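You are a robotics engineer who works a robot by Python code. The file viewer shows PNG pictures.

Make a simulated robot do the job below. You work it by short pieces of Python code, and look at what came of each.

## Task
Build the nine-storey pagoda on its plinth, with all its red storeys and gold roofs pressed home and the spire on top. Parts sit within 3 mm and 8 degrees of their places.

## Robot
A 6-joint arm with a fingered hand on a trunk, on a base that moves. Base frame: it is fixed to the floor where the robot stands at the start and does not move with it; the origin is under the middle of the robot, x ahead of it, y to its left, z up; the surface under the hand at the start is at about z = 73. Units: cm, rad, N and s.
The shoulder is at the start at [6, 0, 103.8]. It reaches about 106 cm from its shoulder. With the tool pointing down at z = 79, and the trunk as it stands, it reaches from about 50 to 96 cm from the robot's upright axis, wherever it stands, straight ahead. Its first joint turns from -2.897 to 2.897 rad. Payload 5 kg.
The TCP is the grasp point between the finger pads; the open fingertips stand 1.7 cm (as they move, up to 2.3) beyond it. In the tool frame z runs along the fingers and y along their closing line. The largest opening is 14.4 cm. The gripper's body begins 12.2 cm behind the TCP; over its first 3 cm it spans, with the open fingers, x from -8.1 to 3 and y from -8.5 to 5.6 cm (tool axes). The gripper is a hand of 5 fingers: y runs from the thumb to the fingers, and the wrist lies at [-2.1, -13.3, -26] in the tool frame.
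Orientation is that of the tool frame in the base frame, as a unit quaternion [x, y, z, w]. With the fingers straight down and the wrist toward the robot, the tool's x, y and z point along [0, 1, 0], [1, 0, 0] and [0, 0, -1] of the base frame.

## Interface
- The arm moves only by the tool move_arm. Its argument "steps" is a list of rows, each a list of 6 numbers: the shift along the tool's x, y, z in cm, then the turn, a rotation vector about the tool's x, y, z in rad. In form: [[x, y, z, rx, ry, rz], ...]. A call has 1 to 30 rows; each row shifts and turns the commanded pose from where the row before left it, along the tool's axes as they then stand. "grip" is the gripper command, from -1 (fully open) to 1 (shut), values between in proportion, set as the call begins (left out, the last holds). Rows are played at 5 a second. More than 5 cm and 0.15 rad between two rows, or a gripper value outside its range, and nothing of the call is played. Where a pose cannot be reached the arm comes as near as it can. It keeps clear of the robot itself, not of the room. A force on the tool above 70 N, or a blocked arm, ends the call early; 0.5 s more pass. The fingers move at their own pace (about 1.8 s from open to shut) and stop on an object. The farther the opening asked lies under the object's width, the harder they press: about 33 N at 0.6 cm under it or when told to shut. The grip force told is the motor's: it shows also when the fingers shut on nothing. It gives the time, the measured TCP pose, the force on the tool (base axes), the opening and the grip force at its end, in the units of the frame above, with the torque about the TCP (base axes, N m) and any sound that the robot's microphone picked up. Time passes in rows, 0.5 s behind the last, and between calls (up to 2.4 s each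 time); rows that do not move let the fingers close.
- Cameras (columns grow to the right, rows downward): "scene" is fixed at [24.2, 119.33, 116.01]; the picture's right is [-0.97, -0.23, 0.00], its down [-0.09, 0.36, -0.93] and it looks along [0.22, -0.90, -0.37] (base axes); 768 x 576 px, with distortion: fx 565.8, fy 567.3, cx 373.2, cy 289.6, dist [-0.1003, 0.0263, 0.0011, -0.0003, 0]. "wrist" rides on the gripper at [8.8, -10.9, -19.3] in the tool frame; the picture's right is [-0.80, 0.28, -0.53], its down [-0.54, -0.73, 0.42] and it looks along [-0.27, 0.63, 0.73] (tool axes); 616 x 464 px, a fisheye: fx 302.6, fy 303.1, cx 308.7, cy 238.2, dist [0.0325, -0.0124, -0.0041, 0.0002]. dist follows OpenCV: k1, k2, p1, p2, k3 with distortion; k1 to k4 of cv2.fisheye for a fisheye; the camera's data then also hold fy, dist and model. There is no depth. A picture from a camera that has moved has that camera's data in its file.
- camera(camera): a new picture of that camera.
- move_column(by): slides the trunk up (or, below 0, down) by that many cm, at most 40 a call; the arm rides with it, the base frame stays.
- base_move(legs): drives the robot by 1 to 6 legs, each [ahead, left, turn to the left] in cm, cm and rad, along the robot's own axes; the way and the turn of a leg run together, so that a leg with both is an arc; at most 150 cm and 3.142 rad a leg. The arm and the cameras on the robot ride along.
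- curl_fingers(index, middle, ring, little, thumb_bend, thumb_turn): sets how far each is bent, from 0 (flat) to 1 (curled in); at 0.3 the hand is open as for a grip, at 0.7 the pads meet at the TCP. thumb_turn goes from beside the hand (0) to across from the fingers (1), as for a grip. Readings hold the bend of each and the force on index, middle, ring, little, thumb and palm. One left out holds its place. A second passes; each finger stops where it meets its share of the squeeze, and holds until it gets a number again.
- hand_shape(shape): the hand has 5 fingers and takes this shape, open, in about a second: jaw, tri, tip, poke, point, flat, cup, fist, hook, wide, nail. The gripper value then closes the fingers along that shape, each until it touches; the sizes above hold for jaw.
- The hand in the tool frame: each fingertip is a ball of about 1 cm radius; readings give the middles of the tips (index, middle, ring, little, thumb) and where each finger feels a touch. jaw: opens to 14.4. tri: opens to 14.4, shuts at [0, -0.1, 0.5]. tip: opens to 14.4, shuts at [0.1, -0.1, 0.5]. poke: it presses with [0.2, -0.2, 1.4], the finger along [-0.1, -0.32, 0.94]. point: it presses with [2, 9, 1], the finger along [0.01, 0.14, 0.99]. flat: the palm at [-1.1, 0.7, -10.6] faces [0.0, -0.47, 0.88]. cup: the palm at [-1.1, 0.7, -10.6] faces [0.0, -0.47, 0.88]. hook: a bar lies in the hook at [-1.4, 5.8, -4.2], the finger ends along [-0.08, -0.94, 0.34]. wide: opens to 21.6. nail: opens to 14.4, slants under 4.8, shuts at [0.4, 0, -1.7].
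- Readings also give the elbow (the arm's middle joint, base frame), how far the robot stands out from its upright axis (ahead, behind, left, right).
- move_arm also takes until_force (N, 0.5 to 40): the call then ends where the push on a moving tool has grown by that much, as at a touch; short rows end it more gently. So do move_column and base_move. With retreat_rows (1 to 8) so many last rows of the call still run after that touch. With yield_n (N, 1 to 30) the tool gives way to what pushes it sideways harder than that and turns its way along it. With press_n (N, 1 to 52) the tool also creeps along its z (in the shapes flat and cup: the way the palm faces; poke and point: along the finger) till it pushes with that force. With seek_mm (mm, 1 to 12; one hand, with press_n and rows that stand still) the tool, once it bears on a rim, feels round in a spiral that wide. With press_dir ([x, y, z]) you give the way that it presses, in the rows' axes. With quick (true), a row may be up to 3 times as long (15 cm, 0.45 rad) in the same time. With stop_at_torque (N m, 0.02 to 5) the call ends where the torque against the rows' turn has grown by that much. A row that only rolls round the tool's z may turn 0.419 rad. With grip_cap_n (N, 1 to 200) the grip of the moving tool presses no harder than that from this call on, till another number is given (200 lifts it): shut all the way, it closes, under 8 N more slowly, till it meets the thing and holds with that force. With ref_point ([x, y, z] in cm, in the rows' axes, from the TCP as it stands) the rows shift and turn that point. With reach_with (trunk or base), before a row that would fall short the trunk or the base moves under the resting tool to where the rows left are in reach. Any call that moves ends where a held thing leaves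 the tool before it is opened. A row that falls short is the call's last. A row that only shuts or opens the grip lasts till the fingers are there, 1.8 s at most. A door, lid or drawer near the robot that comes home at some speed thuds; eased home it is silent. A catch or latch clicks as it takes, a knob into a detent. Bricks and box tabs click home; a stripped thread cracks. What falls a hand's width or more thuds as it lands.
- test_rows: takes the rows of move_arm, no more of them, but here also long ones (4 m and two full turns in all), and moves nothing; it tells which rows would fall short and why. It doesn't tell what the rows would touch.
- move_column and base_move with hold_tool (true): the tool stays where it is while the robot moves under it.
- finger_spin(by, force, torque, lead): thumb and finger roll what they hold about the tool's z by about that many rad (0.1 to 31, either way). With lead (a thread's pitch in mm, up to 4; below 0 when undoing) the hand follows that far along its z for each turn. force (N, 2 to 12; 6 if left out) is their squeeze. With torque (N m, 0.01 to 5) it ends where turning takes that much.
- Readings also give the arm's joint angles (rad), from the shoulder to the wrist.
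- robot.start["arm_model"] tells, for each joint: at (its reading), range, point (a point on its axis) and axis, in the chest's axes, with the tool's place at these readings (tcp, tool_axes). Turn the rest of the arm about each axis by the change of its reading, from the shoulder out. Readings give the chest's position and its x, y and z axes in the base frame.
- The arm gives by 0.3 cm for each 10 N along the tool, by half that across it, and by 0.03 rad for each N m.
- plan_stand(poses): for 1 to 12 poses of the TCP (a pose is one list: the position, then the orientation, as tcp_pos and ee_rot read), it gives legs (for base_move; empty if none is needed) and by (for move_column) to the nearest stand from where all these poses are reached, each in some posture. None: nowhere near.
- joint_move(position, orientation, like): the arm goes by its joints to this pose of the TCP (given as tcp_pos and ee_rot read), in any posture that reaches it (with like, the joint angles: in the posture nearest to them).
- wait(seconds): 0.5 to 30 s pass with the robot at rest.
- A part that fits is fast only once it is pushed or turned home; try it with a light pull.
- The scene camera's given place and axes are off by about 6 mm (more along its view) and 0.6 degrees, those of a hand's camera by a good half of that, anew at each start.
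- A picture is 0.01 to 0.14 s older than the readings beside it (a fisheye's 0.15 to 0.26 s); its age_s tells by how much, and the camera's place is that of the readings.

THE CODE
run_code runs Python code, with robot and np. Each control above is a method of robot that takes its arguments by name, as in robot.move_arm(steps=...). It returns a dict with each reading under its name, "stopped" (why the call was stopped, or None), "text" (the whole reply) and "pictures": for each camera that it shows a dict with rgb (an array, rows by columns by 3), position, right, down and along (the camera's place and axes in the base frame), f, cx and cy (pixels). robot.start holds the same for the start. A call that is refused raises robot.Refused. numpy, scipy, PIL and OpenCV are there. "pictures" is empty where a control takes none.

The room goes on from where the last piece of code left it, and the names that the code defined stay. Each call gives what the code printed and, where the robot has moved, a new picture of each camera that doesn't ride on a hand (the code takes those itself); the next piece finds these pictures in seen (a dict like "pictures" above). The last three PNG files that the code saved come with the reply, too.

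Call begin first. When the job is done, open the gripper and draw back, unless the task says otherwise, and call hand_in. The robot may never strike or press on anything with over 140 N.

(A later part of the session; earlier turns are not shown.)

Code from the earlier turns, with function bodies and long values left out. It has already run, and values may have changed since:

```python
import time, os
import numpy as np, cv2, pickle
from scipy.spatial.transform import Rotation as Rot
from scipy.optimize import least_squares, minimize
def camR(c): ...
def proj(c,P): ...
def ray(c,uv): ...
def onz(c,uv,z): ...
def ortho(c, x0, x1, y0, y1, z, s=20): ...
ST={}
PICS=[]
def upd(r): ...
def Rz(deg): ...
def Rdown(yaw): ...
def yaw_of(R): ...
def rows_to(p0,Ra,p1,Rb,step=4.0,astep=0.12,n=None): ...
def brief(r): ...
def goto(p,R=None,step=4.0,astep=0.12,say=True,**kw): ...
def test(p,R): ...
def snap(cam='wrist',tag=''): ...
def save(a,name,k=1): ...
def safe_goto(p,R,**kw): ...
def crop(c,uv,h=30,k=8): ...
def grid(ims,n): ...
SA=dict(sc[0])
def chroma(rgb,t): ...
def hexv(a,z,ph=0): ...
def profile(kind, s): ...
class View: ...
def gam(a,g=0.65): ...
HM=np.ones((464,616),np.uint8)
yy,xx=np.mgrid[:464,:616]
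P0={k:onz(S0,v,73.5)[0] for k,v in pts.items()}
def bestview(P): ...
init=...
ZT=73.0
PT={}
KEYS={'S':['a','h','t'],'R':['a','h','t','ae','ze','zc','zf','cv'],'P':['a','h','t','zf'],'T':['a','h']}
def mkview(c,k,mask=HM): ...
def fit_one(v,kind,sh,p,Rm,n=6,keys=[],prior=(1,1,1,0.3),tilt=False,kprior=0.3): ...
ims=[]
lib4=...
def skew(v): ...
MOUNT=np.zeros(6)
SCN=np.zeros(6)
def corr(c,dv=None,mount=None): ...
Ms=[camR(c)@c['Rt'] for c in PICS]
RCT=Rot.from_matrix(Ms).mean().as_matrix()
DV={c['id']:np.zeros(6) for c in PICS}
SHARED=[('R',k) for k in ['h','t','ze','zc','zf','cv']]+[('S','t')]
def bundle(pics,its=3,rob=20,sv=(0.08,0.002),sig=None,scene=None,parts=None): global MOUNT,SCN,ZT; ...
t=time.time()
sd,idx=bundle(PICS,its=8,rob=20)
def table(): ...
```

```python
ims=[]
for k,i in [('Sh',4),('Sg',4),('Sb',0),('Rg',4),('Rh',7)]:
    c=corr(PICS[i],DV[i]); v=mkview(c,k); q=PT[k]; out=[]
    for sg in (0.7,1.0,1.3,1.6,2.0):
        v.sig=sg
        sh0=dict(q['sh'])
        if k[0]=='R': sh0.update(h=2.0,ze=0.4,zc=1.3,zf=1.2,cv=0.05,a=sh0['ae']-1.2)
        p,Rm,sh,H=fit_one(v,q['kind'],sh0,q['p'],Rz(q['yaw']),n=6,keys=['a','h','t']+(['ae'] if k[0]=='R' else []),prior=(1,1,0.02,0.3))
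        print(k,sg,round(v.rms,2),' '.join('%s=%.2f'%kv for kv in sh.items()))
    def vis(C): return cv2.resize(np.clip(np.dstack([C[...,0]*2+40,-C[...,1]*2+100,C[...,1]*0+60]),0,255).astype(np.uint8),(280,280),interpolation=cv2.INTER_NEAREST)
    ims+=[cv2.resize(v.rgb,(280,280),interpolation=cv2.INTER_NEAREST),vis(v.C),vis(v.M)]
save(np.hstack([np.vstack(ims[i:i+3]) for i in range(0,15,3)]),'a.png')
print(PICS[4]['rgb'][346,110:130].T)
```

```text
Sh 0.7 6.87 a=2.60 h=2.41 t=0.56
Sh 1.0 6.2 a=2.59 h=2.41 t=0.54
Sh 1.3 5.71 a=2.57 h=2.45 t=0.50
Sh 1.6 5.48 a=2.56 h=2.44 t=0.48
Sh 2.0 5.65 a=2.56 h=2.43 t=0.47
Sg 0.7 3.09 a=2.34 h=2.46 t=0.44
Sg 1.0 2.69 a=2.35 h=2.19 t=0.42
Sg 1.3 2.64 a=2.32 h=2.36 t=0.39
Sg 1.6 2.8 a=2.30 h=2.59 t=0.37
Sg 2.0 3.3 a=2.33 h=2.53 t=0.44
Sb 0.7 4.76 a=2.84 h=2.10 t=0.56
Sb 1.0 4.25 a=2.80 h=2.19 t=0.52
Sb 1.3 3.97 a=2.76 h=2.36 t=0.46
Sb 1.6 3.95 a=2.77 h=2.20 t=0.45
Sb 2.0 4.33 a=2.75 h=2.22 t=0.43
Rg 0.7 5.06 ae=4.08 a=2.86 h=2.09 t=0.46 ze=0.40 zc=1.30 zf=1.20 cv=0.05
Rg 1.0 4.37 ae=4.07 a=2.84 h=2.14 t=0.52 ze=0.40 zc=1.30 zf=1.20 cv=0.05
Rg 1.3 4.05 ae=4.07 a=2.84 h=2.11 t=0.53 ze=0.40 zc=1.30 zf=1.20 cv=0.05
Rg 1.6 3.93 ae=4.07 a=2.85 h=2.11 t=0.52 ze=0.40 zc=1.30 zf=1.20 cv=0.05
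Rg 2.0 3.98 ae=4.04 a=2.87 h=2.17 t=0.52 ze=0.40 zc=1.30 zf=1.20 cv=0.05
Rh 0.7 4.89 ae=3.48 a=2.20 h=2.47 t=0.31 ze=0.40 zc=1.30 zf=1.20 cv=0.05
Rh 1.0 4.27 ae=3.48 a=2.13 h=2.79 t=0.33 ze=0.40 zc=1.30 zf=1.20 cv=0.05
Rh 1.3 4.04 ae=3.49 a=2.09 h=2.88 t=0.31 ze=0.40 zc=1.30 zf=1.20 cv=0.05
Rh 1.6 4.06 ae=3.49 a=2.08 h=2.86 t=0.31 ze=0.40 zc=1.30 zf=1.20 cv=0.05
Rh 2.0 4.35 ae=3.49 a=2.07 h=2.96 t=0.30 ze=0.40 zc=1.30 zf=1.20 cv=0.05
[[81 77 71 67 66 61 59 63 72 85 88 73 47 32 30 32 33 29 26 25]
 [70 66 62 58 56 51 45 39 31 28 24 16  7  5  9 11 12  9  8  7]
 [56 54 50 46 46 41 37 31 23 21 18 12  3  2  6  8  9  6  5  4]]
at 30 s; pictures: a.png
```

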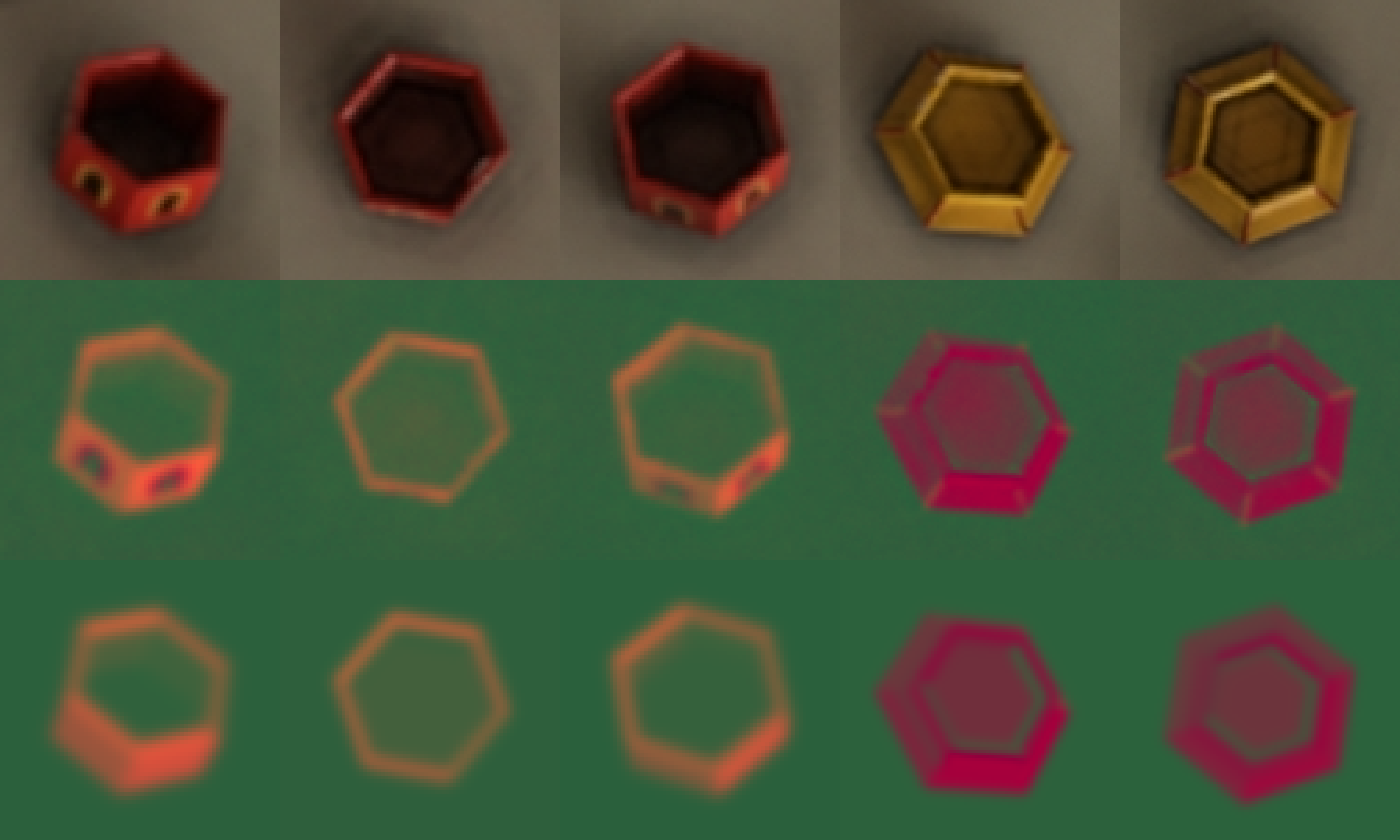

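```python
def chroma(rgb,t):
    t=np.array(t,float);t/=np.linalg.norm(t)
    e1=np.array([1,0,0.])-t[0]*t;e1/=np.linalg.norm(e1);e2=np.cross(t,e1)
    x=rgb.astype(np.float32)
    return (x@np.array([e1,e2]).T.astype(np.float32))*(110/(x@t.astype(np.float32)+20))[...,None]
TBL={'fisheye':(119,107.7,88),'radial':(120,107,90)}
_mk=mkview
def mkview(c,k,mask=HM):
    v=_mk(c,k,mask)
    if v is not None: v.sig=1.25 if c['model']=='fisheye' else 0.9
    return v
for k,q in PT.items():
    if q['kind']=='S': q['sh'].update(h=2.8,t=0.3,a=q['sh']['a']-0.05)
    if q['kind']=='R': q['sh'].update(ae=q['sh']['ae']-0.05,a=q['sh']['ae']-1.2,t=0.3,h=2.0,ze=0.3,zc=1.3,zf=1.3,cv=0.08)
    if q['kind']=='P': q['sh'].update(h=4.4,zf=3.6)
ZT=73.1
for q in PT.values(): q['p'][2]=ZT
KEYS={'S':['a','h'],'R':['a','h','ae','ze'],'P':['a','h','t'],'T':['a','h']}
SHARED=[('R','h'),('R','ze')]
# scene start: match silhouette centroids
Cs=np.linalg.norm(chroma(SA['rgb'],TBL['radial']),axis=2)
nl,lab,stt,cen=cv2.connectedComponentsWithStats((Cs>16).astype(np.uint8))
obs=[]
for k,q in PT.items():
    if k in('plinth','Sc','Se','Rd'): continue
    P=q['p']+[0,0,q['sh']['h']*0.5]; u=proj(SA,P)[0]; j=np.argmin(np.linalg.norm(cen-u,axis=1)+1000*(stt[:,4]<60))
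    obs.append((P,stt[j,:2]+stt[j,2:4]/2-0.5))
def f(x):
    global SCN
    SCN=x; c=corr(SA); return np.r_[np.concatenate([proj(c,P)[0]-u for P,u in obs]),x[:3]/.6,x[3:]/.01]
o=least_squares(f,np.zeros(6),loss='soft_l1'); SCN=o.x; print(SCN,o.fun.round(1))
SA['id']=-1
sd,idx=bundle(PICS,its=7,rob=20,scene=SA); table(); print(SCN)
c=corr(SA)
save(grid([mkview(c,k,None).show(q['kind'],q['sh'],q['p'],Rz(q['yaw']),280) for k,q in PT.items()],5),'a.png')
```

```text
[ 3.91648938e-01 -9.76281214e-01 -2.07636467e-01 -3.43094528e-03
  8.48599380e-04 -1.47019194e-02] [ 0.4 -0.1 -0.8  1.3  0.4 -2.3 -0.3  0.2 -0.   0.8  0.1  1.1 -1.1  0.8
 -0.3  0.1 -0.1  0.4 -0.1  0.2  0.4 -0.5  0.7 -0.2  1.4 -1.1  0.3 -0.4
 -0.5 -1.1  0.7 -1.6 -0.3 -0.3  0.1 -1.5]
0 93 5.76 ZT 73.13 [-0.2364 -0.3111 -0.0031  0.0029 -0.0013  0.0094] maxd 0.4
1 95 5.34 ZT 73.14 [-0.1736 -0.3592 -0.0245  0.0036 -0.0016  0.0096] maxd 0.145
2 94 5.2 ZT 73.13 [-0.1507 -0.413  -0.0122  0.0037 -0.001   0.0092] maxd 0.124
3 94 5.15 ZT 73.11 [-0.1359 -0.3794 -0.027   0.0047 -0.0007  0.0085] maxd 0.067
4 93 5.12 ZT 73.08 [-1.437e-01 -3.182e-01 -4.010e-02  5.700e-03 -2.000e-04  8.300e-03] maxd 0.061
5 93 5.1 ZT 73.06 [-1.259e-01 -3.485e-01 -2.200e-02  5.000e-03 -2.000e-04  7.900e-03] maxd 0.08
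6 93 5.09 ZT 73.05 [-0.1058 -0.3014 -0.0434  0.0062 -0.0005  0.0075] maxd 0.101
plinth [41.85 43.78 73.05] 43.1 a=3.45 h=4.18 zf=3.60 t=0.86
Rg [69.11 59.16 73.05] 4.0 ae=4.08 a=2.79 h=1.97 t=0.30 ze=0.55 zc=1.30 zf=1.30 cv=0.08
Rd [33.7  20.97 73.05] 6.3 ae=3.92 a=2.65 h=1.97 t=0.30 ze=0.55 zc=1.30 zf=1.30 cv=0.08
Ra [48.98  5.34 73.05] 3.9 ae=3.69 a=2.51 h=1.97 t=0.30 ze=0.55 zc=1.30 zf=1.30 cv=0.08
Rh [25.1  56.66 73.05] 42.2 ae=3.52 a=2.26 h=1.97 t=0.30 ze=0.55 zc=1.30 zf=1.30 cv=0.08
Rb [72.5  15.85 73.05] 32.3 ae=3.26 a=2.15 h=1.97 t=0.30 ze=0.55 zc=1.30 zf=1.30 cv=0.08
Re [76.24 45.64 73.05] 4.5 ae=3.07 a=1.87 h=1.97 t=0.30 ze=0.55 zc=1.30 zf=1.30 cv=0.08
Ri [41.25 66.12 73.05] 11.8 ae=2.91 a=1.68 h=1.97 t=0.30 ze=0.55 zc=1.30 zf=1.30 cv=0.08
Rf [67.4  40.16 73.05] 33.3 ae=2.68 a=1.54 h=1.97 t=0.30 ze=0.55 zc=1.30 zf=1.30 cv=0.08
Rc [83.28 28.31 73.05] 21.4 ae=2.45 a=1.22 h=1.97 t=0.30 ze=0.55 zc=1.30 zf=1.30 cv=0.08
Se [28.9  33.11 73.05] 46.1 a=2.85 h=3.14 t=0.30
Sb [54.27 22.03 73.05] 20.1 a=2.63 h=2.86 t=0.30
Sh [67.5  72.6  73.05] 34.8 a=2.50 h=2.77 t=0.30
Sg [56.17 57.24 73.05] 52.3 a=2.25 h=2.96 t=0.30
Si [55.69 71.29 73.05] 41.8 a=2.13 h=2.62 t=0.30
Sc [44.   30.26 73.05] 5.4 a=1.84 h=2.81 t=0.30
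Sa [63.17 11.75 73.05] 55.2 a=1.57 h=2.58 t=0.30
Sf [23.45 43.33 73.05] 29.9 a=1.44 h=2.65 t=0.30
Sd [73.   30.96 73.05] 24.3 a=1.24 h=2.29 t=0.30
[-1.17744746e-01 -6.72143212e-01 -1.58883134e-01 -1.13159854e-03
 -4.75574978e-05 -1.19303751e-02]
at 30 s; pictures: a.png
```

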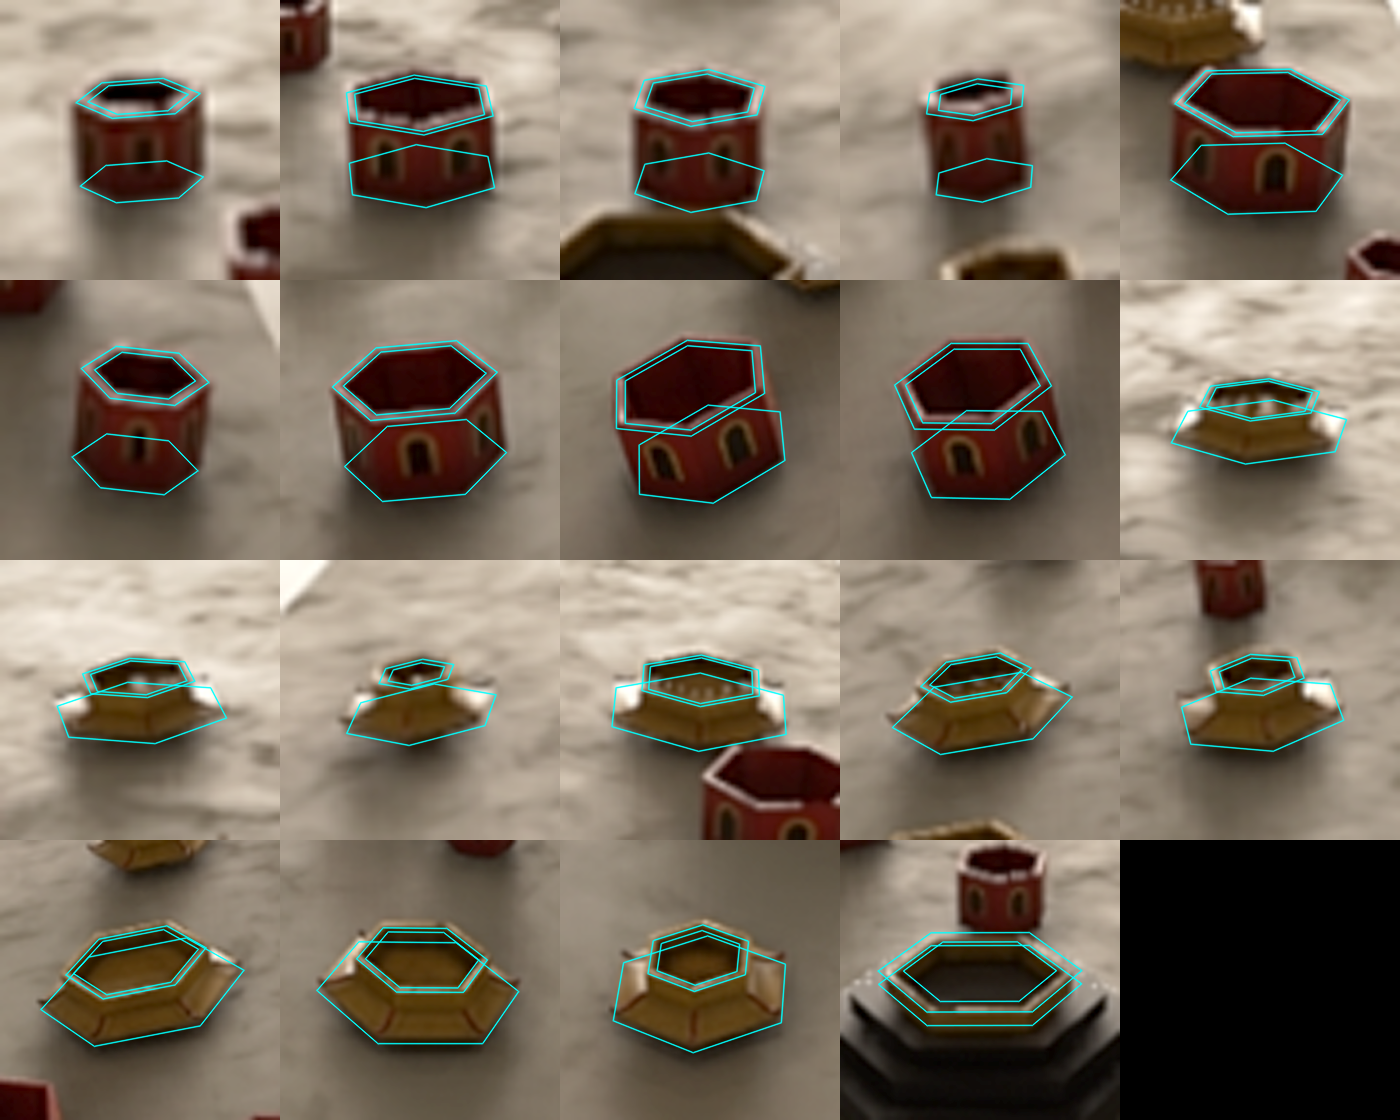

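```python
goto((60,45,95),Rdown(35)); goto((45,62,92),Rdown(43))
Z=[[0,0,0,0,0,0]]
ims=[];ws=[]
for shp in ['tri','tip']:
    upd(robot.hand_shape(shape=shp))
    for g in (-0.3,0.2,0.65):
        r=upd(robot.move_arm(steps=Z*3,grip=g))
        print(shp,g,r['width'],r['bend'],r['fingertips'])
        c=snap('scene'); ims.append(gam(crop(c,proj(corr(c),ST['p']+[0,0,4])[0],75,3)))
        c=snap('wrist'); ws.append(c['rgb'][100:420,160:500])
save(grid(ims,3),'a.png'); save(gam(grid(ws,3)),'b.png',1.3)
```

```text
p=[59.71, 44.57, 95.19] yaw=35.0 zax=[ 0.001 -0.003] F=[0.4, 0.3, -0.1] w=14.39 ff=0.0 | joints allow a turn about the tool's z of: [1.745, 0.0]
p=[45.19, 62.27, 91.87] yaw=43.2 zax=[ 0.    -0.004] F=[-0.7, 0.3, -0.5] w=14.39 ff=0.0 | joints allow a turn about the tool's z of: [1.396, -0.175]
tri -0.3 9.35 [0.44, 0.44, 0.95, 0.96, 0.44, 0.99] [[1.2, 5.55, 0.65], [-1.31, 5.73, 0.46], [-3.48, -0.93, -7.91], [-5.2, -1.19, -8.79], [-0.03, -5.8, 0.43]]
tri 0.2 5.79 [0.54, 0.54, 0.95, 0.96, 0.54, 1.0] [[1.16, 3.98, 0.58], [-1.25, 3.9, 0.55], [-3.48, -0.93, -7.91], [-5.2, -1.19, -8.79], [-0.02, -3.99, 0.38]]
tri 0.65 2.39 [0.63, 0.63, 0.95, 0.96, 0.63, 1.0] [[1.26, 2.32, 0.62], [-1.32, 2.28, 0.56], [-3.48, -0.93, -7.91], [-5.21, -1.1, -8.79], [0.04, -2.34, 0.42]]
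tip -0.3 9.52 [0.44, 0.93, 0.95, 0.96, 0.44, 0.99] [[-0.03, 5.62, 0.61], [-1.28, -0.49, -6.75], [-3.52, -0.98, -7.86], [-5.01, -1.2, -8.79], [0.0, -5.75, 0.53]]
tip 0.2 5.66 [0.54, 0.93, 0.95, 0.96, 0.55, 1.0] [[-0.01, 3.88, 0.67], [-1.2, -0.53, -6.72], [-3.52, -0.98, -7.86], [-5.18, -1.18, -8.69], [-0.02, -3.98, 0.4]]
tip 0.65 2.35 [0.63, 0.93, 0.95, 0.96, 0.64, 1.0] [[0.19, 2.18, 0.61], [-1.15, -0.54, -6.64], [-3.52, -0.98, -7.86], [-5.09, -1.23, -8.68], [0.01, -2.39, 0.5]]
at 45 s; pictures: scene, a.png, b.png
```

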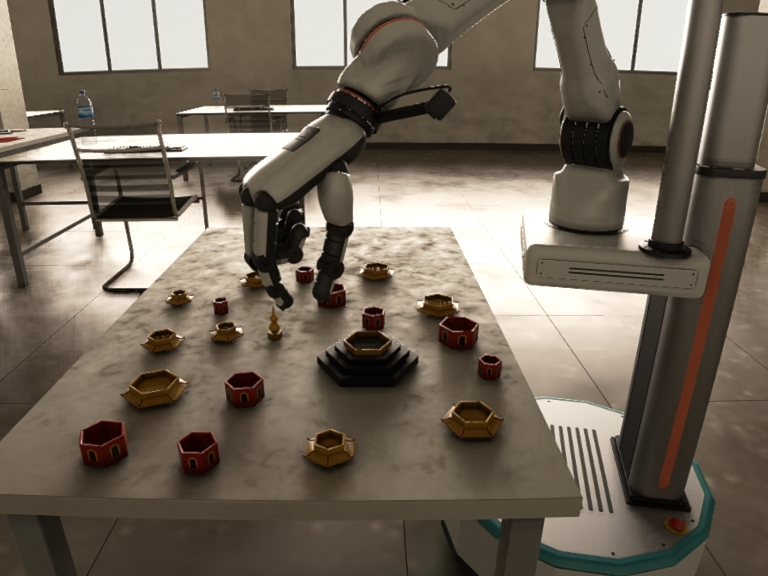

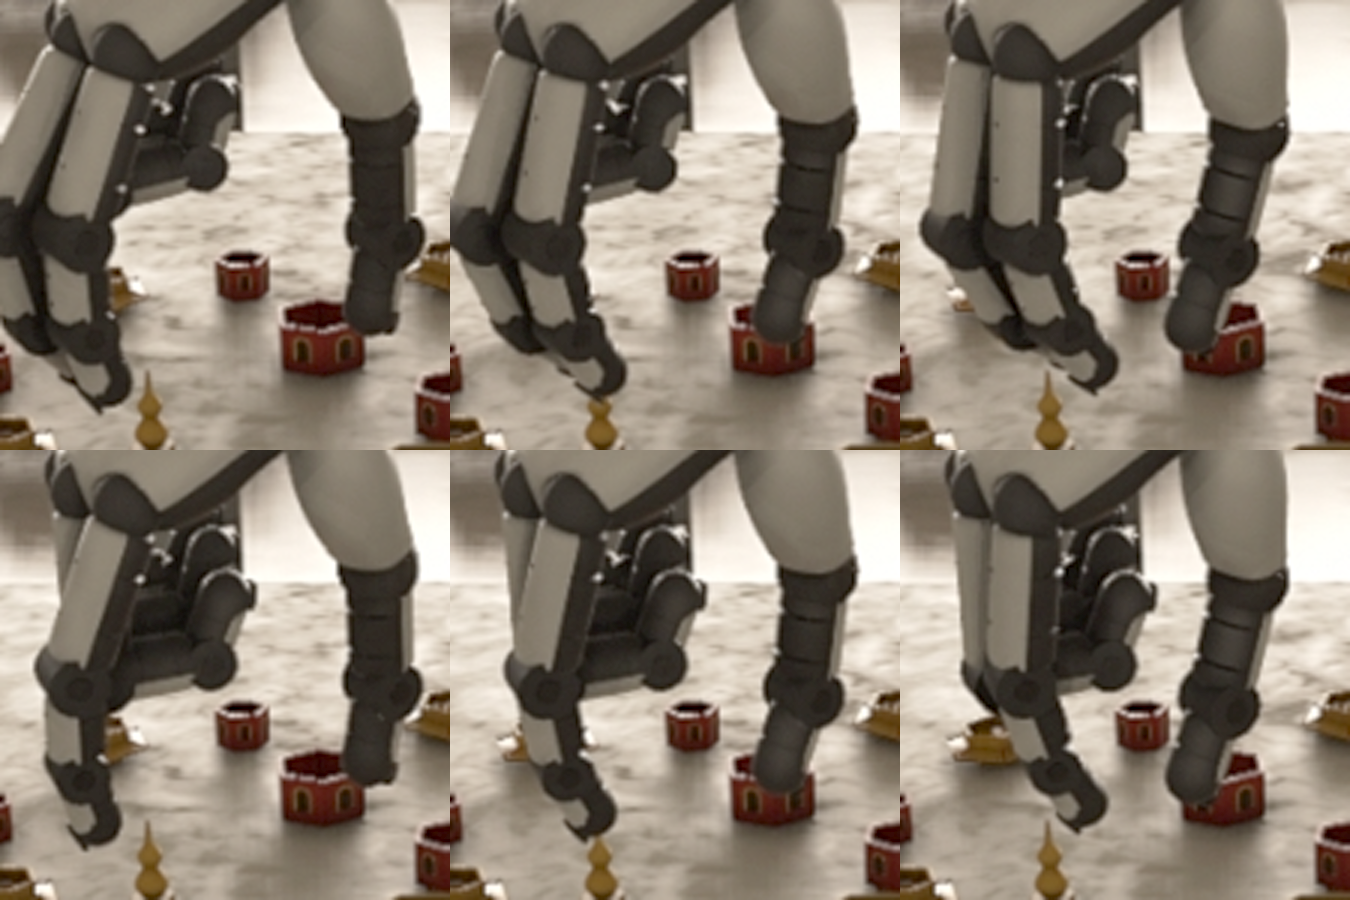

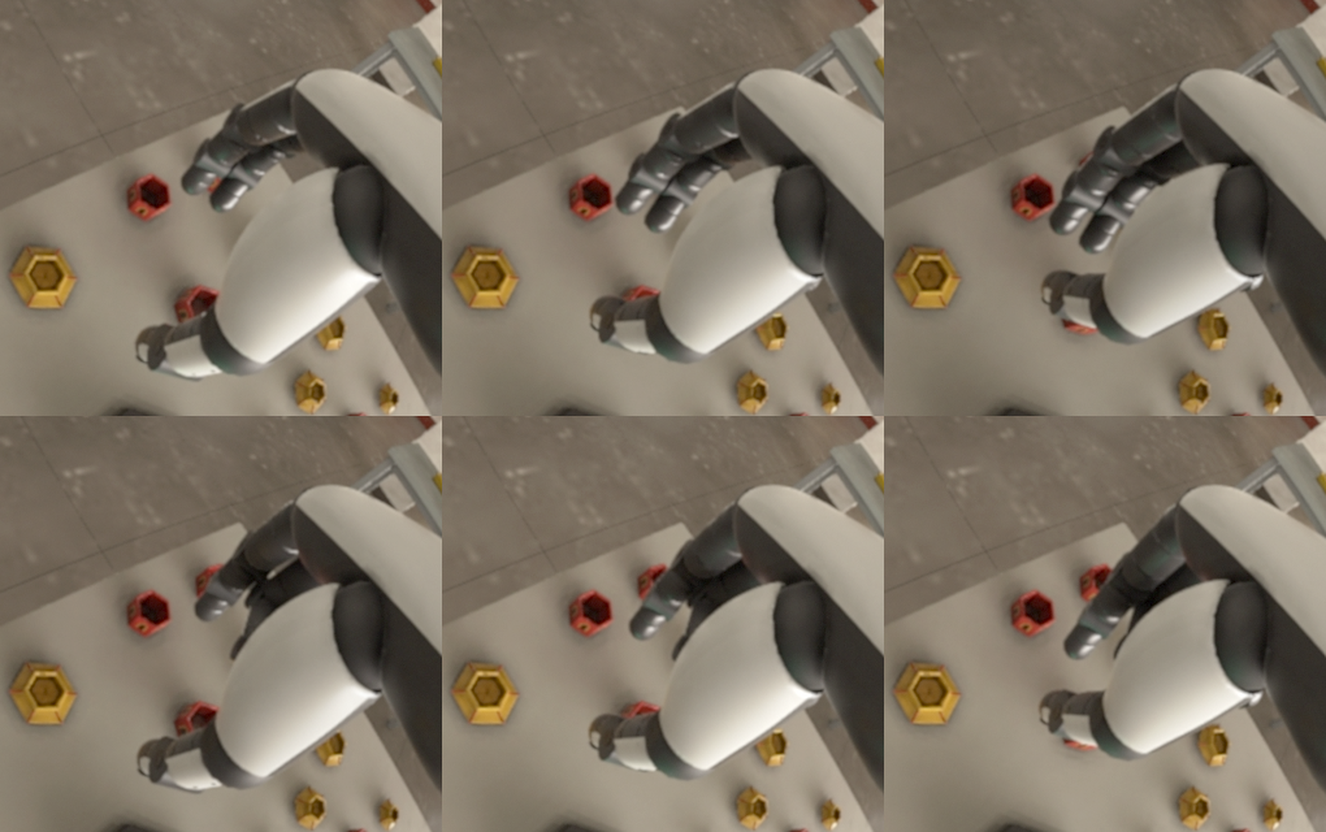

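```python
AM=robot.start['arm_model']
q_at=np.array(AM['at']); AX=np.array(AM['axis']); PN=np.array(AM['point']); RG=np.array(AM['range'])
TA=np.array(AM['tool_axes']).T
def fk(q,chest=(0.15,0,103.86)):
    R=np.eye(3); t=np.zeros(3); ax=[];pt=[]
    for i in range(7):
        if i==2: continue
        a=AX[i]/np.linalg.norm(AX[i]); ax.append(R@a); pt.append(R@PN[i]+t+chest)
        Ri=Rot.from_rotvec(a*(q[i]-q_at[i])).as_matrix(); t=t+R@(PN[i]-Ri@PN[i]); R=R@Ri
    p=R@np.array(AM['tcp'])+t+chest
    J=np.array([np.r_[np.cross(a,p-o),a*30] for a,o in zip(ax,pt)]).T
    return p,R@TA,J,pt
JI=[0,1,3,4,5,6]
def ik(p,R,q0,chest=(0.15,0,103.86),n=60):
    q=np.array(q0,float)
    for it in range(n):
        pp,RR,J,_=fk(q,chest); e=np.r_[np.array(p)-pp,30*Rot.from_matrix(R@RR.T).as_rotvec()]
        if np.linalg.norm(e)<0.01: break
        d=J.T@np.linalg.solve(J@J.T+0.3*np.eye(6),e); d*=min(1,0.3/np.abs(d).max())
        q[JI]+=d; q=np.clip(q,RG[:,0],RG[:,1])
    return q,np.linalg.norm(e),np.linalg.svd(J)[1][-1]
for c in PICS[2:13:3]: print(fk(c['r']['joint angles'],np.array(c['r']['chest position']))[0].round(2),c['tcp'],c['r']['joint angles'])
print(ST['r']['joint angles'])
ORDER=['Se','Rg','Sb','Rd','Sh','Ra','Sg','Rh','Si','Rb','Sc','Re','Sa','Ri','Sf','Rf','Sd','Rc']
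def opts(P,yaw0,dzs=(-12,0,12),xy=(0.15,0)):
    az=np.degrees(np.arctan2(P[1]-xy[1],P[0]-6-xy[0])); out=[]
    for yw in [yaw0%60+60*k for k in range(-2,4)]:
        if abs(yw-az)>95: continue
        s='  yaw %4.0f (rel %3.0f):'%(yw,yw-az)
        for dz in dzs:
            best=None
            for j5 in (0,1.2,-1.2):
                q,e,m=ik(P,Rdown(yw),[-np.radians(az),0.3,0,1.9,j5,0.6,0],(xy[0],xy[1],103.86+dz))
                if e<0.1 and q[5]>0: best=(q,m); break
            s+=' | dz%3d '%dz+('--' if best is None else 'j4 %.2f j5 %.2f j6 %.2f j7 %.2f m%.1f'%(*best[0][3:],best[1]))
        print(s)
for k in ORDER[:8]:
    print(k); opts(PT[k]['p']+[0,0,2.6],PT[k]['yaw'])
for z in (79,90,100,112): print('tower',z); opts(np.array([41.9,43.8,z]),43)
```

```text
[56.09 39.9  90.54] [55.93 39.87 90.33] [-0.646, 0.305, 0.0, 1.866, -0.15, 0.375, -0.016]
[61.81 62.08 88.3 ] [61.82 62.18 87.84] [-0.801, 0.885, 0.0, 1.0, -0.113, 0.712, -0.293]
[37.93 47.97 87.96] [37.99 48.11 87.82] [-0.993, 0.187, 0.0, 2.103, -0.616, 0.278, 0.627]
[69.97 12.14 88.02] [70.05 12.04 87.83] [-0.148, 0.368, 0.0, 1.843, -0.028, 0.323, -0.155]
[-1.028, 0.532, 0.0, 1.489, -0.487, 0.599, 0.363]
Se
  yaw  -14 (rel -69): | dz-12 j4 2.36 j5 -1.13 j6 1.14 j7 1.77 m12.2 | dz  0 j4 2.39 j5 -1.29 j6 0.89 j7 2.21 m9.5 | dz 12 j4 2.31 j5 -1.57 j6 0.77 j7 2.66 m7.5
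  yaw   46 (rel  -9): | dz-12 -- | dz  0 -- | dz 12 --
  yaw  106 (rel  51): | dz-12 j4 2.36 j5 0.68 j6 0.92 j7 -2.13 m10.2 | dz  0 j4 2.40 j5 1.09 j6 0.73 j7 -2.55 m7.8 | dz 12 --
Rg
  yaw    4 (rel -39): | dz-12 j4 0.55 j5 -0.85 j6 1.20 j7 0.63 m3.4 | dz  0 j4 0.63 j5 -0.86 j6 0.99 j7 0.82 m4.2 | dz 12 j4 0.41 j5 -0.87 j6 0.94 j7 0.88 m2.2
  yaw   64 (rel  21): | dz-12 j4 0.55 j5 0.07 j6 1.03 j7 -0.87 m3.5 | dz  0 j4 0.63 j5 0.21 j6 0.81 j7 -0.91 m4.3 | dz 12 j4 0.42 j5 0.26 j6 0.75 j7 -0.94 m2.3
  yaw  124 (rel  81): | dz-12 -- | dz  0 -- | dz 12 --
Sb
  yaw  -40 (rel -64): | dz-12 j4 2.02 j5 -1.13 j6 1.07 j7 1.62 m11.1 | dz  0 j4 2.05 j5 -1.26 j6 0.88 j7 1.97 m9.3 | dz 12 j4 1.98 j5 -1.47 j6 0.77 j7 2.31 m7.8
  yaw   20 (rel  -4): | dz-12 j4 2.24 j5 -0.23 j6 0.20 j7 0.16 m2.4 | dz  0 -- | dz 12 --
  yaw   80 (rel  56): | dz-12 j4 1.95 j5 0.59 j6 0.99 j7 -2.06 m10.8 | dz  0 j4 1.98 j5 0.86 j6 0.81 j7 -2.31 m8.8 | dz 12 j4 1.91 j5 1.14 j6 0.72 j7 -2.60 m7.3
Rd
  yaw  -54 (rel -91): | dz-12 j4 2.36 j5 -1.04 j6 1.39 j7 1.95 m13.9 | dz  0 j4 2.40 j5 -1.06 j6 1.07 j7 2.31 m11.8 | dz 12 j4 2.32 j5 -1.21 j6 0.84 j7 2.69 m9.1
  yaw    6 (rel -31): | dz-12 -- | dz  0 -- | dz 12 --
  yaw   66 (rel  29): | dz-12 -- | dz  0 -- | dz 12 --
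  yaw  126 (rel  89): | dz-12 j4 2.26 j5 0.28 j6 1.37 j7 -2.68 m13.5 | dz  0 j4 2.29 j5 0.51 j6 1.08 j7 -2.82 m12.7 | dz 12 --
Sh
  yaw  -25 (rel -75): | dz-12 -- | dz  0 -- | dz 12 --
  yaw   35 (rel -15): | dz-12 -- | dz  0 -- | dz 12 --
  yaw   95 (rel  45): | dz-12 -- | dz  0 -- | dz 12 --
Ra
  yaw  -56 (rel -63): | dz-12 j4 2.31 j5 -1.14 j6 1.05 j7 1.71 m11.4 | dz  0 j4 2.35 j5 -1.35 j6 0.83 j7 2.16 m8.8 | dz 12 j4 2.27 j5 -1.66 j6 0.74 j7 2.62 m7.2
  yaw    4 (rel  -3): | dz-12 j4 2.52 j5 -0.09 j6 0.18 j7 0.01 m1.9 | dz  0 -- | dz 12 --
  yaw   64 (rel  57): | dz-12 j4 2.23 j5 0.62 j6 0.99 j7 -2.19 m11.2 | dz  0 j4 2.27 j5 0.95 j6 0.80 j7 -2.51 m8.7 | dz 12 j4 2.19 j5 1.31 j6 0.72 j7 -2.91 m7.2
Sg
  yaw   -8 (rel -57): | dz-12 j4 1.15 j5 -1.03 j6 1.18 j7 1.15 m7.9 | dz  0 j4 1.19 j5 -1.07 j6 1.01 j7 1.37 m7.9 | dz 12 j4 1.11 j5 -1.14 j6 0.90 j7 1.54 m7.2
  yaw   52 (rel   3): | dz-12 j4 1.39 j5 0.02 j6 0.52 j7 -0.35 m6.7 | dz  0 j4 1.43 j5 0.19 j6 0.28 j7 -0.42 m3.7 | dz 12 j4 1.35 j5 0.63 j6 0.12 j7 -0.77 m1.4
  yaw  112 (rel  63): | dz-12 j4 0.77 j5 0.24 j6 1.45 j7 -1.89 m5.5 | dz  0 j4 0.82 j5 0.36 j6 1.27 j7 -1.96 m5.9 | dz 12 j4 0.69 j5 0.44 j6 1.17 j7 -2.01 m4.8
Rh
  yaw  -18 (rel -89): | dz-12 j4 1.57 j5 -1.10 j6 1.49 j7 1.64 m10.2 | dz  0 j4 1.60 j5 -1.08 j6 1.28 j7 1.87 m10.2 | dz 12 j4 1.53 j5 -1.10 j6 1.13 j7 2.05 m9.7
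  yaw   42 (rel -29): | dz-12 j4 1.99 j5 -1.00 j6 0.55 j7 1.17 m6.1 | dz  0 j4 2.02 j5 -1.51 j6 0.41 j7 1.80 m4.2 | dz 12 j4 1.95 j5 -2.08 j6 0.44 j7 2.40 m4.5
  yaw  102 (rel  31): | dz-12 j4 1.90 j5 0.68 j6 0.64 j7 -1.53 m7.1 | dz  0 j4 1.93 j5 1.14 j6 0.49 j7 -1.96 m5.1 | dz 12 j4 1.86 j5 1.61 j6 0.47 j7 -2.46 m4.7
  yaw  162 (rel  91): | dz-12 j4 1.37 j5 0.19 j6 1.57 j7 -2.50 m9.8 | dz  0 j4 1.40 j5 0.31 j6 1.37 j7 -2.56 m9.9 | dz 12 j4 1.33 j5 0.41 j6 1.23 j7 -2.62 m9.3
tower 79
  yaw  -17 (rel -68): | dz-12 j4 1.85 j5 -1.10 j6 1.20 j7 1.51 m11.3 | dz  0 j4 1.90 j5 -1.17 j6 1.00 j7 1.81 m10.2 | dz 12 j4 1.86 j5 -1.31 j6 0.86 j7 2.10 m8.7
  yaw   43 (rel  -8): | dz-12 j4 2.10 j5 -0.35 j6 0.34 j7 0.28 m4.0 | dz  0 j4 2.16 j5 -1.72 j6 0.09 j7 1.78 m0.9 | dz 12 --
  yaw  103 (rel  52): | dz-12 j4 1.82 j5 0.53 j6 1.02 j7 -1.91 m10.8 | dz  0 j4 1.88 j5 0.78 j6 0.83 j7 -2.13 m8.9 | dz 12 j4 1.84 j5 1.06 j6 0.72 j7 -2.41 m7.4
tower 90
  yaw  -17 (rel -68): | dz-12 j4 1.71 j5 -1.10 j6 1.43 j7 1.24 m11.1 | dz  0 j4 1.85 j5 -1.10 j6 1.18 j7 1.53 m11.2 | dz 12 j4 1.90 j5 -1.18 j6 0.98 j7 1.83 m10.1
  yaw   43 (rel  -8): | dz-12 j4 1.96 j5 -0.31 j6 0.65 j7 0.06 m7.2 | dz  0 j4 2.11 j5 -0.37 j6 0.31 j7 0.31 m3.7 | dz 12 j4 2.16 j5 -2.00 j6 0.10 j7 2.06 m1.0
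  yaw  103 (rel  52): | dz-12 j4 1.68 j5 0.34 j6 1.24 j7 -1.78 m11.5 | dz  0 j4 1.83 j5 0.55 j6 1.00 j7 -1.93 m10.7 | dz 12 j4 1.88 j5 0.80 j6 0.81 j7 -2.15 m8.8
tower 100
  yaw  -17 (rel -68): | dz-12 j4 1.50 j5 -1.15 j6 1.67 j7 1.00 m10.0 | dz  0 j4 1.74 j5 -1.09 j6 1.39 j7 1.29 m11.2 | dz 12 j4 1.87 j5 -1.11 j6 1.15 j7 1.58 m11.1
  yaw   43 (rel  -8): | dz-12 j4 1.76 j5 -0.35 j6 0.94 j7 -0.07 m9.7 | dz  0 j4 1.99 j5 -0.31 j6 0.59 j7 0.09 m6.6 | dz 12 j4 2.13 j5 -0.42 j6 0.26 j7 0.39 m3.0
  yaw  103 (rel  52): | dz-12 j4 1.48 j5 0.19 j6 1.47 j7 -1.70 m10.7 | dz  0 j4 1.72 j5 0.37 j6 1.20 j7 -1.80 m11.5 | dz 12 j4 1.85 j5 0.59 j6 0.96 j7 -1.96 m10.4
tower 112
  yaw  -17 (rel -68): | dz-12 j4 1.14 j5 -1.31 j6 2.02 j7 0.64 m7.4 | dz  0 j4 1.50 j5 -1.15 j6 1.67 j7 1.00 m10.0 | dz 12 j4 1.74 j5 -1.09 j6 1.39 j7 1.29 m11.2
  yaw   43 (rel  -8): | dz-12 j4 1.42 j5 -0.45 j6 1.29 j7 -0.22 m9.9 | dz  0 j4 1.76 j5 -0.35 j6 0.94 j7 -0.07 m9.7 | dz 12 j4 1.99 j5 -0.31 j6 0.59 j7 0.09 m6.6
  yaw  103 (rel  52): | dz-12 j4 1.11 j5 0.01 j6 1.81 j7 -1.67 m8.3 | dz  0 j4 1.48 j5 0.19 j6 1.47 j7 -1.70 m10.7 | dz 12 j4 1.72 j5 0.37 j6 1.20 j7 -1.80 m11.5
at 45 s; pictures: none, as the robot has not moved
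```

```python
c=corr(SA)
print('plate',onz(c,[(526,250),(522,215),(710,262)],86.7).round(1))
print('table',onz(c,[(580,497),(452,227)],73).round(1))
lib5=r'''
CMD={}
def sync(): CMD['p']=ST['p'].copy(); CMD['R']=ST['R'].copy()
def play(rows,**kw):
    r=upd(robot.move_arm(steps=rows,**kw))
    p,R=CMD['p'].copy(),CMD['R'].copy()
    for w in rows: p=p+R@np.array(w[:3]); R=R@Rot.from_rotvec(w[3:]).as_matrix()
    CMD['p'],CMD['R']=p,R
    if r['stopped'] or 'press_n' in kw or 'yield_n' in kw or np.linalg.norm(p-ST['p'])>0.9: 
        CMD['p']=ST['p'].copy(); CMD['lost']=True
    return r
def go(p,R=None,step=4.0,astep=0.12,say=True,n=None,**kw):
    if R is None: R=CMD['R']
    rows=rows_to(CMD['p'],CMD['R'],p,R,step,astep,n)
    for i in range(0,len(rows),30):
        r=play(rows[i:i+30],**kw)
        if r['stopped']: break
    if say: print(brief(r),'err',(ST['p']-p).round(2))
    return r
def rel(d,**kw): return go(CMD['p']+np.array(d,float),**kw)
def G(w): return float(np.clip(1-w/7.2,-1,1))
def brief(r):
    R=Rot.from_quat(r['ee_rot']).as_matrix()
    s='p=%s yaw=%.1f zax=%s F=%s w=%s ff=%s'%(r['tcp_pos'],yaw_of(R),R[:2,2].round(3),r['force'],r['width'],r['finger_force'])
    if r.get('stopped'): s+=' STOP:'+str(r['stopped'])
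    for l in r['text'].split('\n'):
        k=l.split(':')[0]
        if k not in ('clock','tcp_pos','ee_rot','force','torque','width','finger_force','shape','bend','finger forces','fingertips','joint angles','elbow','trunk travel left (down, up)','robot x, y, heading','stands out','chest position','chest axes','stopped') and not k.startswith('joints allow'): s+=' | '+l
    return s
def spheres(q,chest):
    p,R,J,pt=fk(q,chest); T=lambda v:p+R@np.array(v,float)
    caps=[(pt[1],pt[2],8),(pt[2],pt[3],7),(pt[3],pt[4],6),(pt[4],pt[5],6),(pt[5],T((-2.1,-13.3,-26)),5.5),(T((-2.1,-13.3,-26)),T((-2.3,2,-11)),5.5),
      (T((0,-5,-12)),T((0,-5,-1)),2.5),(T((0,5,-9)),T((0,5,-1)),2.8),(T((-4.5,3,-7)),T((-4.5,-1,-7)),3),(T((9.3,-12,-21)),T((-2.1,-13.3,-26)),4)]
    out=[]
    for a,b,r in caps:
        n=int(np.linalg.norm(b-a)/2)+2
        out.append(np.c_[np.linspace(a,b,n),np.full(n,r)])
    return np.vstack(out)
TOWER={'xy':np.array([41.9,43.8]),'top':77.5}
def clear(q,chest,top=None):
    S=spheres(q,chest); top=TOWER['top'] if top is None else top
    dr=np.maximum(np.linalg.norm(S[:,:2]-TOWER['xy'],axis=1)-4.7,0); dz=np.maximum(S[:,2]-top,0)
    return (np.hypot(dr,dz)-S[:,3]).min()
def chk(way,top=None,say=True):
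    q=np.array(ST['r']['joint angles'],float); ch=np.array(ST['r']['chest position']); p0,Ra=CMD['p'],CMD['R']; out=[]
    for p1,Rb in way:
        p1=np.array(p1,float); rv=Rot.from_matrix(Ra.T@Rb).as_rotvec(); n=int(max(np.linalg.norm(p1-p0)/2.5,np.linalg.norm(rv)/0.08))+1
        cl=99;mm=99;ee=0
        for i in range(1,n+1):
            q,e,m=ik(p0+(p1-p0)*i/n,Ra@Rot.from_rotvec(rv*i/n).as_matrix(),q,ch,n=25)
            cl=min(cl,clear(q,ch,top)); mm=min(mm,m); ee=max(ee,e)
        out.append((round(cl,1),round(mm,1),round(ee,2))); p0,Ra=p1,Rb
    if say: print('clear,manip,err',[tuple(float(x) for x in o) for o in out],'q',q.round(2))
    return out
'''
open('lib5.py','w').write(lib5); exec(lib5)
sync()
upd(robot.hand_shape(shape='tri'))
go((58,40,104),Rdown(20),grip=G(3))
r=upd(robot.move_column(by=-12)); print(r['text']); sync()
```

```text
plate [[ 18.8  23.5  86.7]
 [ 18.9  -1.5  86.7]
 [-11.5  22.6  86.7]]
table [[ 12.6  67.7  73. ]
 [ 36.5 -38.6  73. ]]
p=[57.85, 39.93, 104.17] yaw=19.8 zax=[0.001 0.002] F=[1.1, 0.1, 0.3] w=3.04 ff=0.1 err [-0.15 -0.07  0.17]
clock: 50.8
tcp_pos: [57.74, 39.75, 92.03]
ee_rot: [0.575, 0.818, 0.001, 0.0]
force: [-0.2, -0.4, -0.2]
torque: [0.01, -0.01, 0.04]
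width: 3.04
finger_force: 0.0
shape: tri
bend: [0.61, 0.62, 0.95, 0.96, 0.62, 1.0]
finger forces: [0.1, 0.0, 0.0, 0.0, 0.1, 0.0]
fingertips: [[1.24, 2.5, 0.68], [-1.23, 2.44, 0.48], [-3.53, -0.96, -7.89], [-5.21, -1.16, -8.68], [-0.03, -2.6, 0.42]]
joint angles: [-0.693, 0.213, 0.0, 1.634, -0.536, 0.817, 0.318]
elbow: [14.64, 6.91, 125.34]
trunk travel left (down, up): [-32.7, 26.3]
robot x, y, heading: [0.2, -0.18, -0.0]
stands out: [66.2, 31.9, 45.6, 31.9]
chest position: [0.03, 0.16, 91.89]
chest axes: [[1.0, 0.0, -0.0008], [0.0, 1.0, -0.0014], [0.0008, 0.0014, 1.0]]
at 51 s; pictures: scene
```

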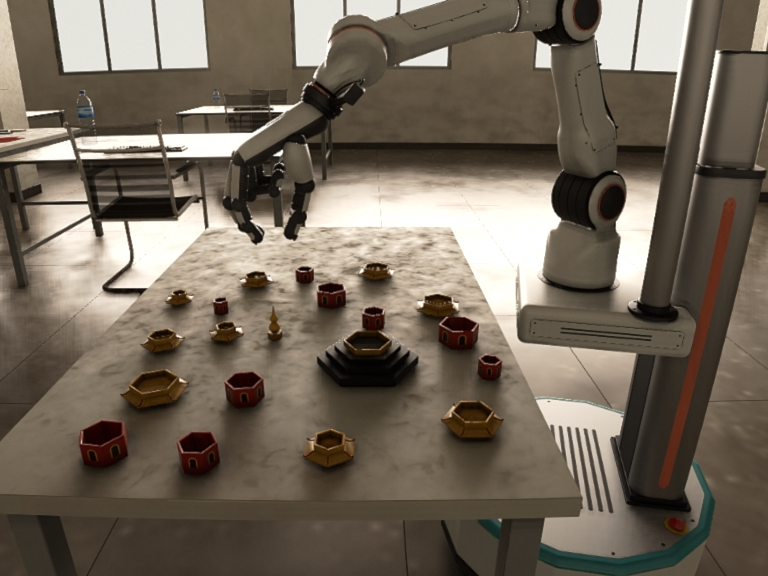

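```python
c=corr(SA)
o=least_squares(lambda P: np.r_[proj(c,P)[0]-(526,250),proj(c,P-[0,0,12])[0]-(519,310)],[18,20,86]); print('plate corner',o.x,o.fun)
chk([((63.5,25,80),Rdown(-10))])
go((63.5,25,88),Rdown(-10)); go((63.5,25,76.2))
r=rel((0,0,-2.4),step=0.1,until_force=2); print(r['text'])
r=upd(robot.wait(seconds=0.5)); print(brief(r), r['fingertips'], r['finger forces'])
```

```text
plate corner [18.45802441 16.54526834 84.58472566] [-0.42828165 -0.04247007  0.44593763  0.04670219]
clear,manip,err [(13.8, 7.9, 0.0)] q [-0.52  0.29  0.    1.84 -0.92  0.71  1.04]
p=[63.7, 25.0, 87.94] yaw=-9.8 zax=[0.002 0.007] F=[0.2, 0.3, 0.1] w=3.04 ff=0.1 err [ 0.2   0.   -0.06]
p=[63.6, 25.1, 76.47] yaw=-9.8 zax=[ 0.001 -0.002] F=[-0.5, -0.5, 0.7] w=3.04 ff=0.1 err [0.1  0.1  0.27]
p=[63.64, 24.86, 74.74] yaw=-9.8 zax=[ 0.001 -0.002] F=[0.5, 0.1, 0.8] w=3.09 ff=0.0 STOP:stopped in row 18: the force on the tool changed by as much as was asked; the commanded pose now lies on the row's line, as far along as the tool got | touch: [-, -, -, -, [0.49, -3.13, 1.92]] | stopped in row 18: the force on the tool changed by as much as was asked; the commanded pose now lies on the row's line, as far along as the tool got err [ 0.14 -0.14  0.94]
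clock: 57.4
tcp_pos: [63.64, 24.86, 74.74]
ee_rot: [0.765, 0.644, 0.0, 0.001]
force: [0.5, 0.1, 0.8]
torque: [0.02, 0.05, -0.07]
width: 3.09
finger_force: 0.0
shape: tri
bend: [0.61, 0.62, 0.95, 0.96, 0.61, 1.0]
finger forces: [0.1, 0.1, 0.1, 0.1, 0.7, 0.0]
fingertips: [[1.24, 2.5, 0.68], [-1.23, 2.44, 0.48], [-3.53, -0.96, -7.89], [-5.21, -1.16, -8.68], [-0.03, -2.6, 0.42]]
touch: [-, -, -, -, [0.49, -3.13, 1.92]]
joint angles: [-0.518, 0.363, 0.0, 1.887, -1.021, 0.613, 1.215]
elbow: [19.99, 8.1, 123.43]
joints allow a turn about the tool's z of: [2.269, -0.349]
trunk travel left (down, up): [-32.8, 26.2]
robot x, y, heading: [0.2, -0.18, -0.0]
stands out: [71.5, 31.9, 37.6, 31.9]
chest position: [0.05, 0.13, 91.89]
chest axes: [[1.0, 0.0, -0.001], [0.0, 1.0, -0.0011], [0.001, 0.0011, 1.0]]
stopped in row 18: the force on the tool changed by as much as was asked; the commanded pose now lies on the row's line, as far along as the tool got
p=[63.64, 24.87, 74.74] yaw=-9.8 zax=[ 0.001 -0.002] F=[-0.3, 1.0, 0.1] w=3.09 ff=0.1 | mean force: [0.16, 0.15, 0.86] | touch: [-, -, -, -, [0.45, -3.03, 1.8]] [[1.24, 2.5, 0.68], [-1.23, 2.44, 0.48], [-3.53, -0.96, -7.89], [-5.21, -1.16, -8.68], [-0.03, -2.6, 0.42]] [0.0, 0.0, 0.0, 0.0, 0.6, 0.0]
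at 58 s; pictures: scene
```

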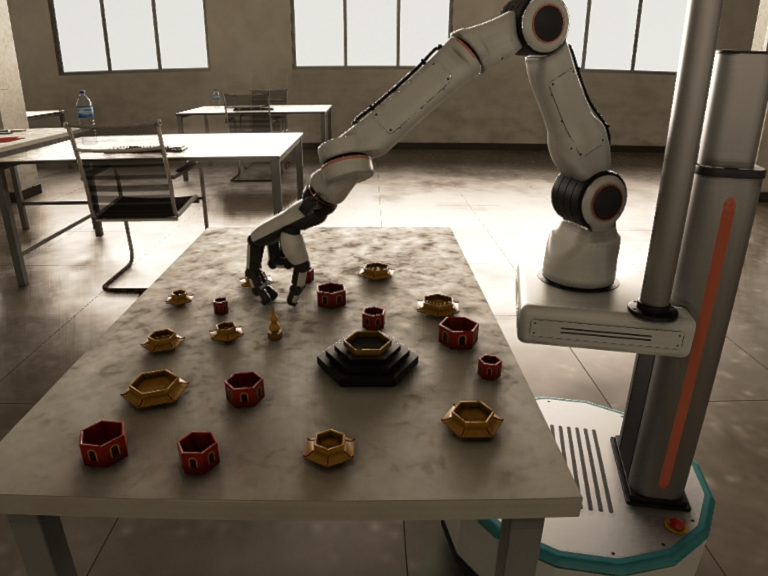

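```python
rel((0,0,12))
q=PT['Se']; yw=q['yaw']-60
print(chk([((45,36,88),Rdown(yw)),((*q['p'][:2],86),Rdown(yw)),((*q['p'][:2],75.5),Rdown(yw))]))
go((52,38,87),Rdown(yw),grip=G(8.4)); upd(robot.wait(seconds=0.5)); snap(tag='pl')
go((42,42,86),Rdown(yw)); upd(robot.wait(seconds=0.5)); snap(tag='pl')
go((*q['p'][:2],85),Rdown(yw)); go((*q['p'][:2],80)); upd(robot.wait(seconds=0.5)); snap(tag='Se')
def handmask(c,pad=0.25):
    r=c['r']; Rt=c.get('Rt'); tips=np.array(r['fingertips']); m=np.ones(c['rgb'].shape[:2],np.uint8)
    w=c['model']=='fisheye'
    org=c['position']-Rt@CAMT if w else c['tcp']
    def cap(a,b,ra,rb):
        for s in np.linspace(0,1,14):
            P=org+Rt@(np.array(a)*(1-s)+np.array(b)*s); rr=ra*(1-s)+rb*s+pad
            D=np.linalg.norm(P-c['position']); uv=proj(c,P)[0]
            cv2.circle(m,(int(round(uv[0]*4)),int(round(uv[1]*4))),int(4*c['f']*np.arcsin(min(rr/D,0.99))*1.03),0,-1,cv2.LINE_8,2)
    th=tips[4]; ty=th[1]
    k1=np.array([0,0.85*ty-1.3,-2.0]); k2=np.array([0.3,0.55*ty-3.0,-6.0]); k3=np.array([0.5,-4,-11.5])
    cap(th,k1,1.1,1.25); cap(k1,k2,1.25,1.5); cap(k2,k3,1.7,2.4); cap(k3,(0,0,-13),2.4,3.5)
    for i in ((0,1) if r['shape']!='tip' and r['shape']!='nail' else (0,)):
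        t=tips[i]; k1=t+[0,1.6-0.1*t[1],-1.7]; k2=t+[0,3.4-0.35*t[1],-4.2]; k3=np.array([t[0]+0.3,3.4,-9.0])
        cap(t,k1,0.95,1.0); cap(k1,k2,1.0,1.15); cap(k2,k3,1.15,1.4)
    cap((0,3,-10),(0,-8,-20),3,4)
    if w: m&=HMC
    return m
CAMT=np.array([8.75,-10.99,-19.2])+MOUNT[:3]
HMC=np.ones((464,616),np.uint8); HMC[np.hypot(xx-308.7,yy-238.2)>335]=0; HMC[150:,430:]=0
ims=[]
for c in [PICS[i] for i in (14,18,24,-3,-2,-1)]:
    cc=corr(c); m=handmask(cc); a=gam(c['rgb']).copy()
    cs,_=cv2.findContours(m,cv2.RETR_LIST,cv2.CHAIN_APPROX_NONE); cv2.drawContours(a,cs,-1,(0,255,0),1); ims.append(a[120:440,130:470])
save(grid(ims,3),'a.png',1.4)
```

```text
p=[63.69, 24.91, 86.92] yaw=-9.8 zax=[ 0.003 -0.   ] F=[0.1, -0.3, 0.2] w=3.13 ff=0.1 err [0.05 0.05 0.18]
clear,manip,err [(9.2, 9.5, 0.0), (9.2, 12.0, 0.0), (6.9, 12.2, 0.0)] q [-1.3  -0.02  0.    2.36 -1.13  1.13  1.78]
[(np.float64(9.2), np.float64(9.5), np.float64(0.0)), (np.float64(9.2), np.float64(12.0), np.float64(0.0)), (np.float64(6.9), np.float64(12.2), np.float64(0.0))]
p=[52.02, 38.19, 86.92] yaw=-13.6 zax=[ 0.004 -0.005] F=[0.2, -0.3, -0.4] w=8.14 ff=0.0 err [ 0.02  0.19 -0.08]
p=[41.85, 42.29, 86.21] yaw=-14.1 zax=[ 0.005 -0.006] F=[0.3, -0.4, -0.7] w=8.16 ff=0.1 err [-0.15  0.29  0.21]
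p=[28.83, 33.5, 84.91] yaw=-14.1 zax=[ 0.004 -0.005] F=[-0.8, 0.7, 0.1] w=8.19 ff=0.1 err [-0.07  0.39 -0.09]
p=[28.8, 33.36, 80.04] yaw=-14.0 zax=[ 0.002 -0.009] F=[-0.7, 0.3, -0.3] w=8.19 ff=0.0 err [-0.1   0.25  0.04]
at 66 s; pictures: scene, a.png
```

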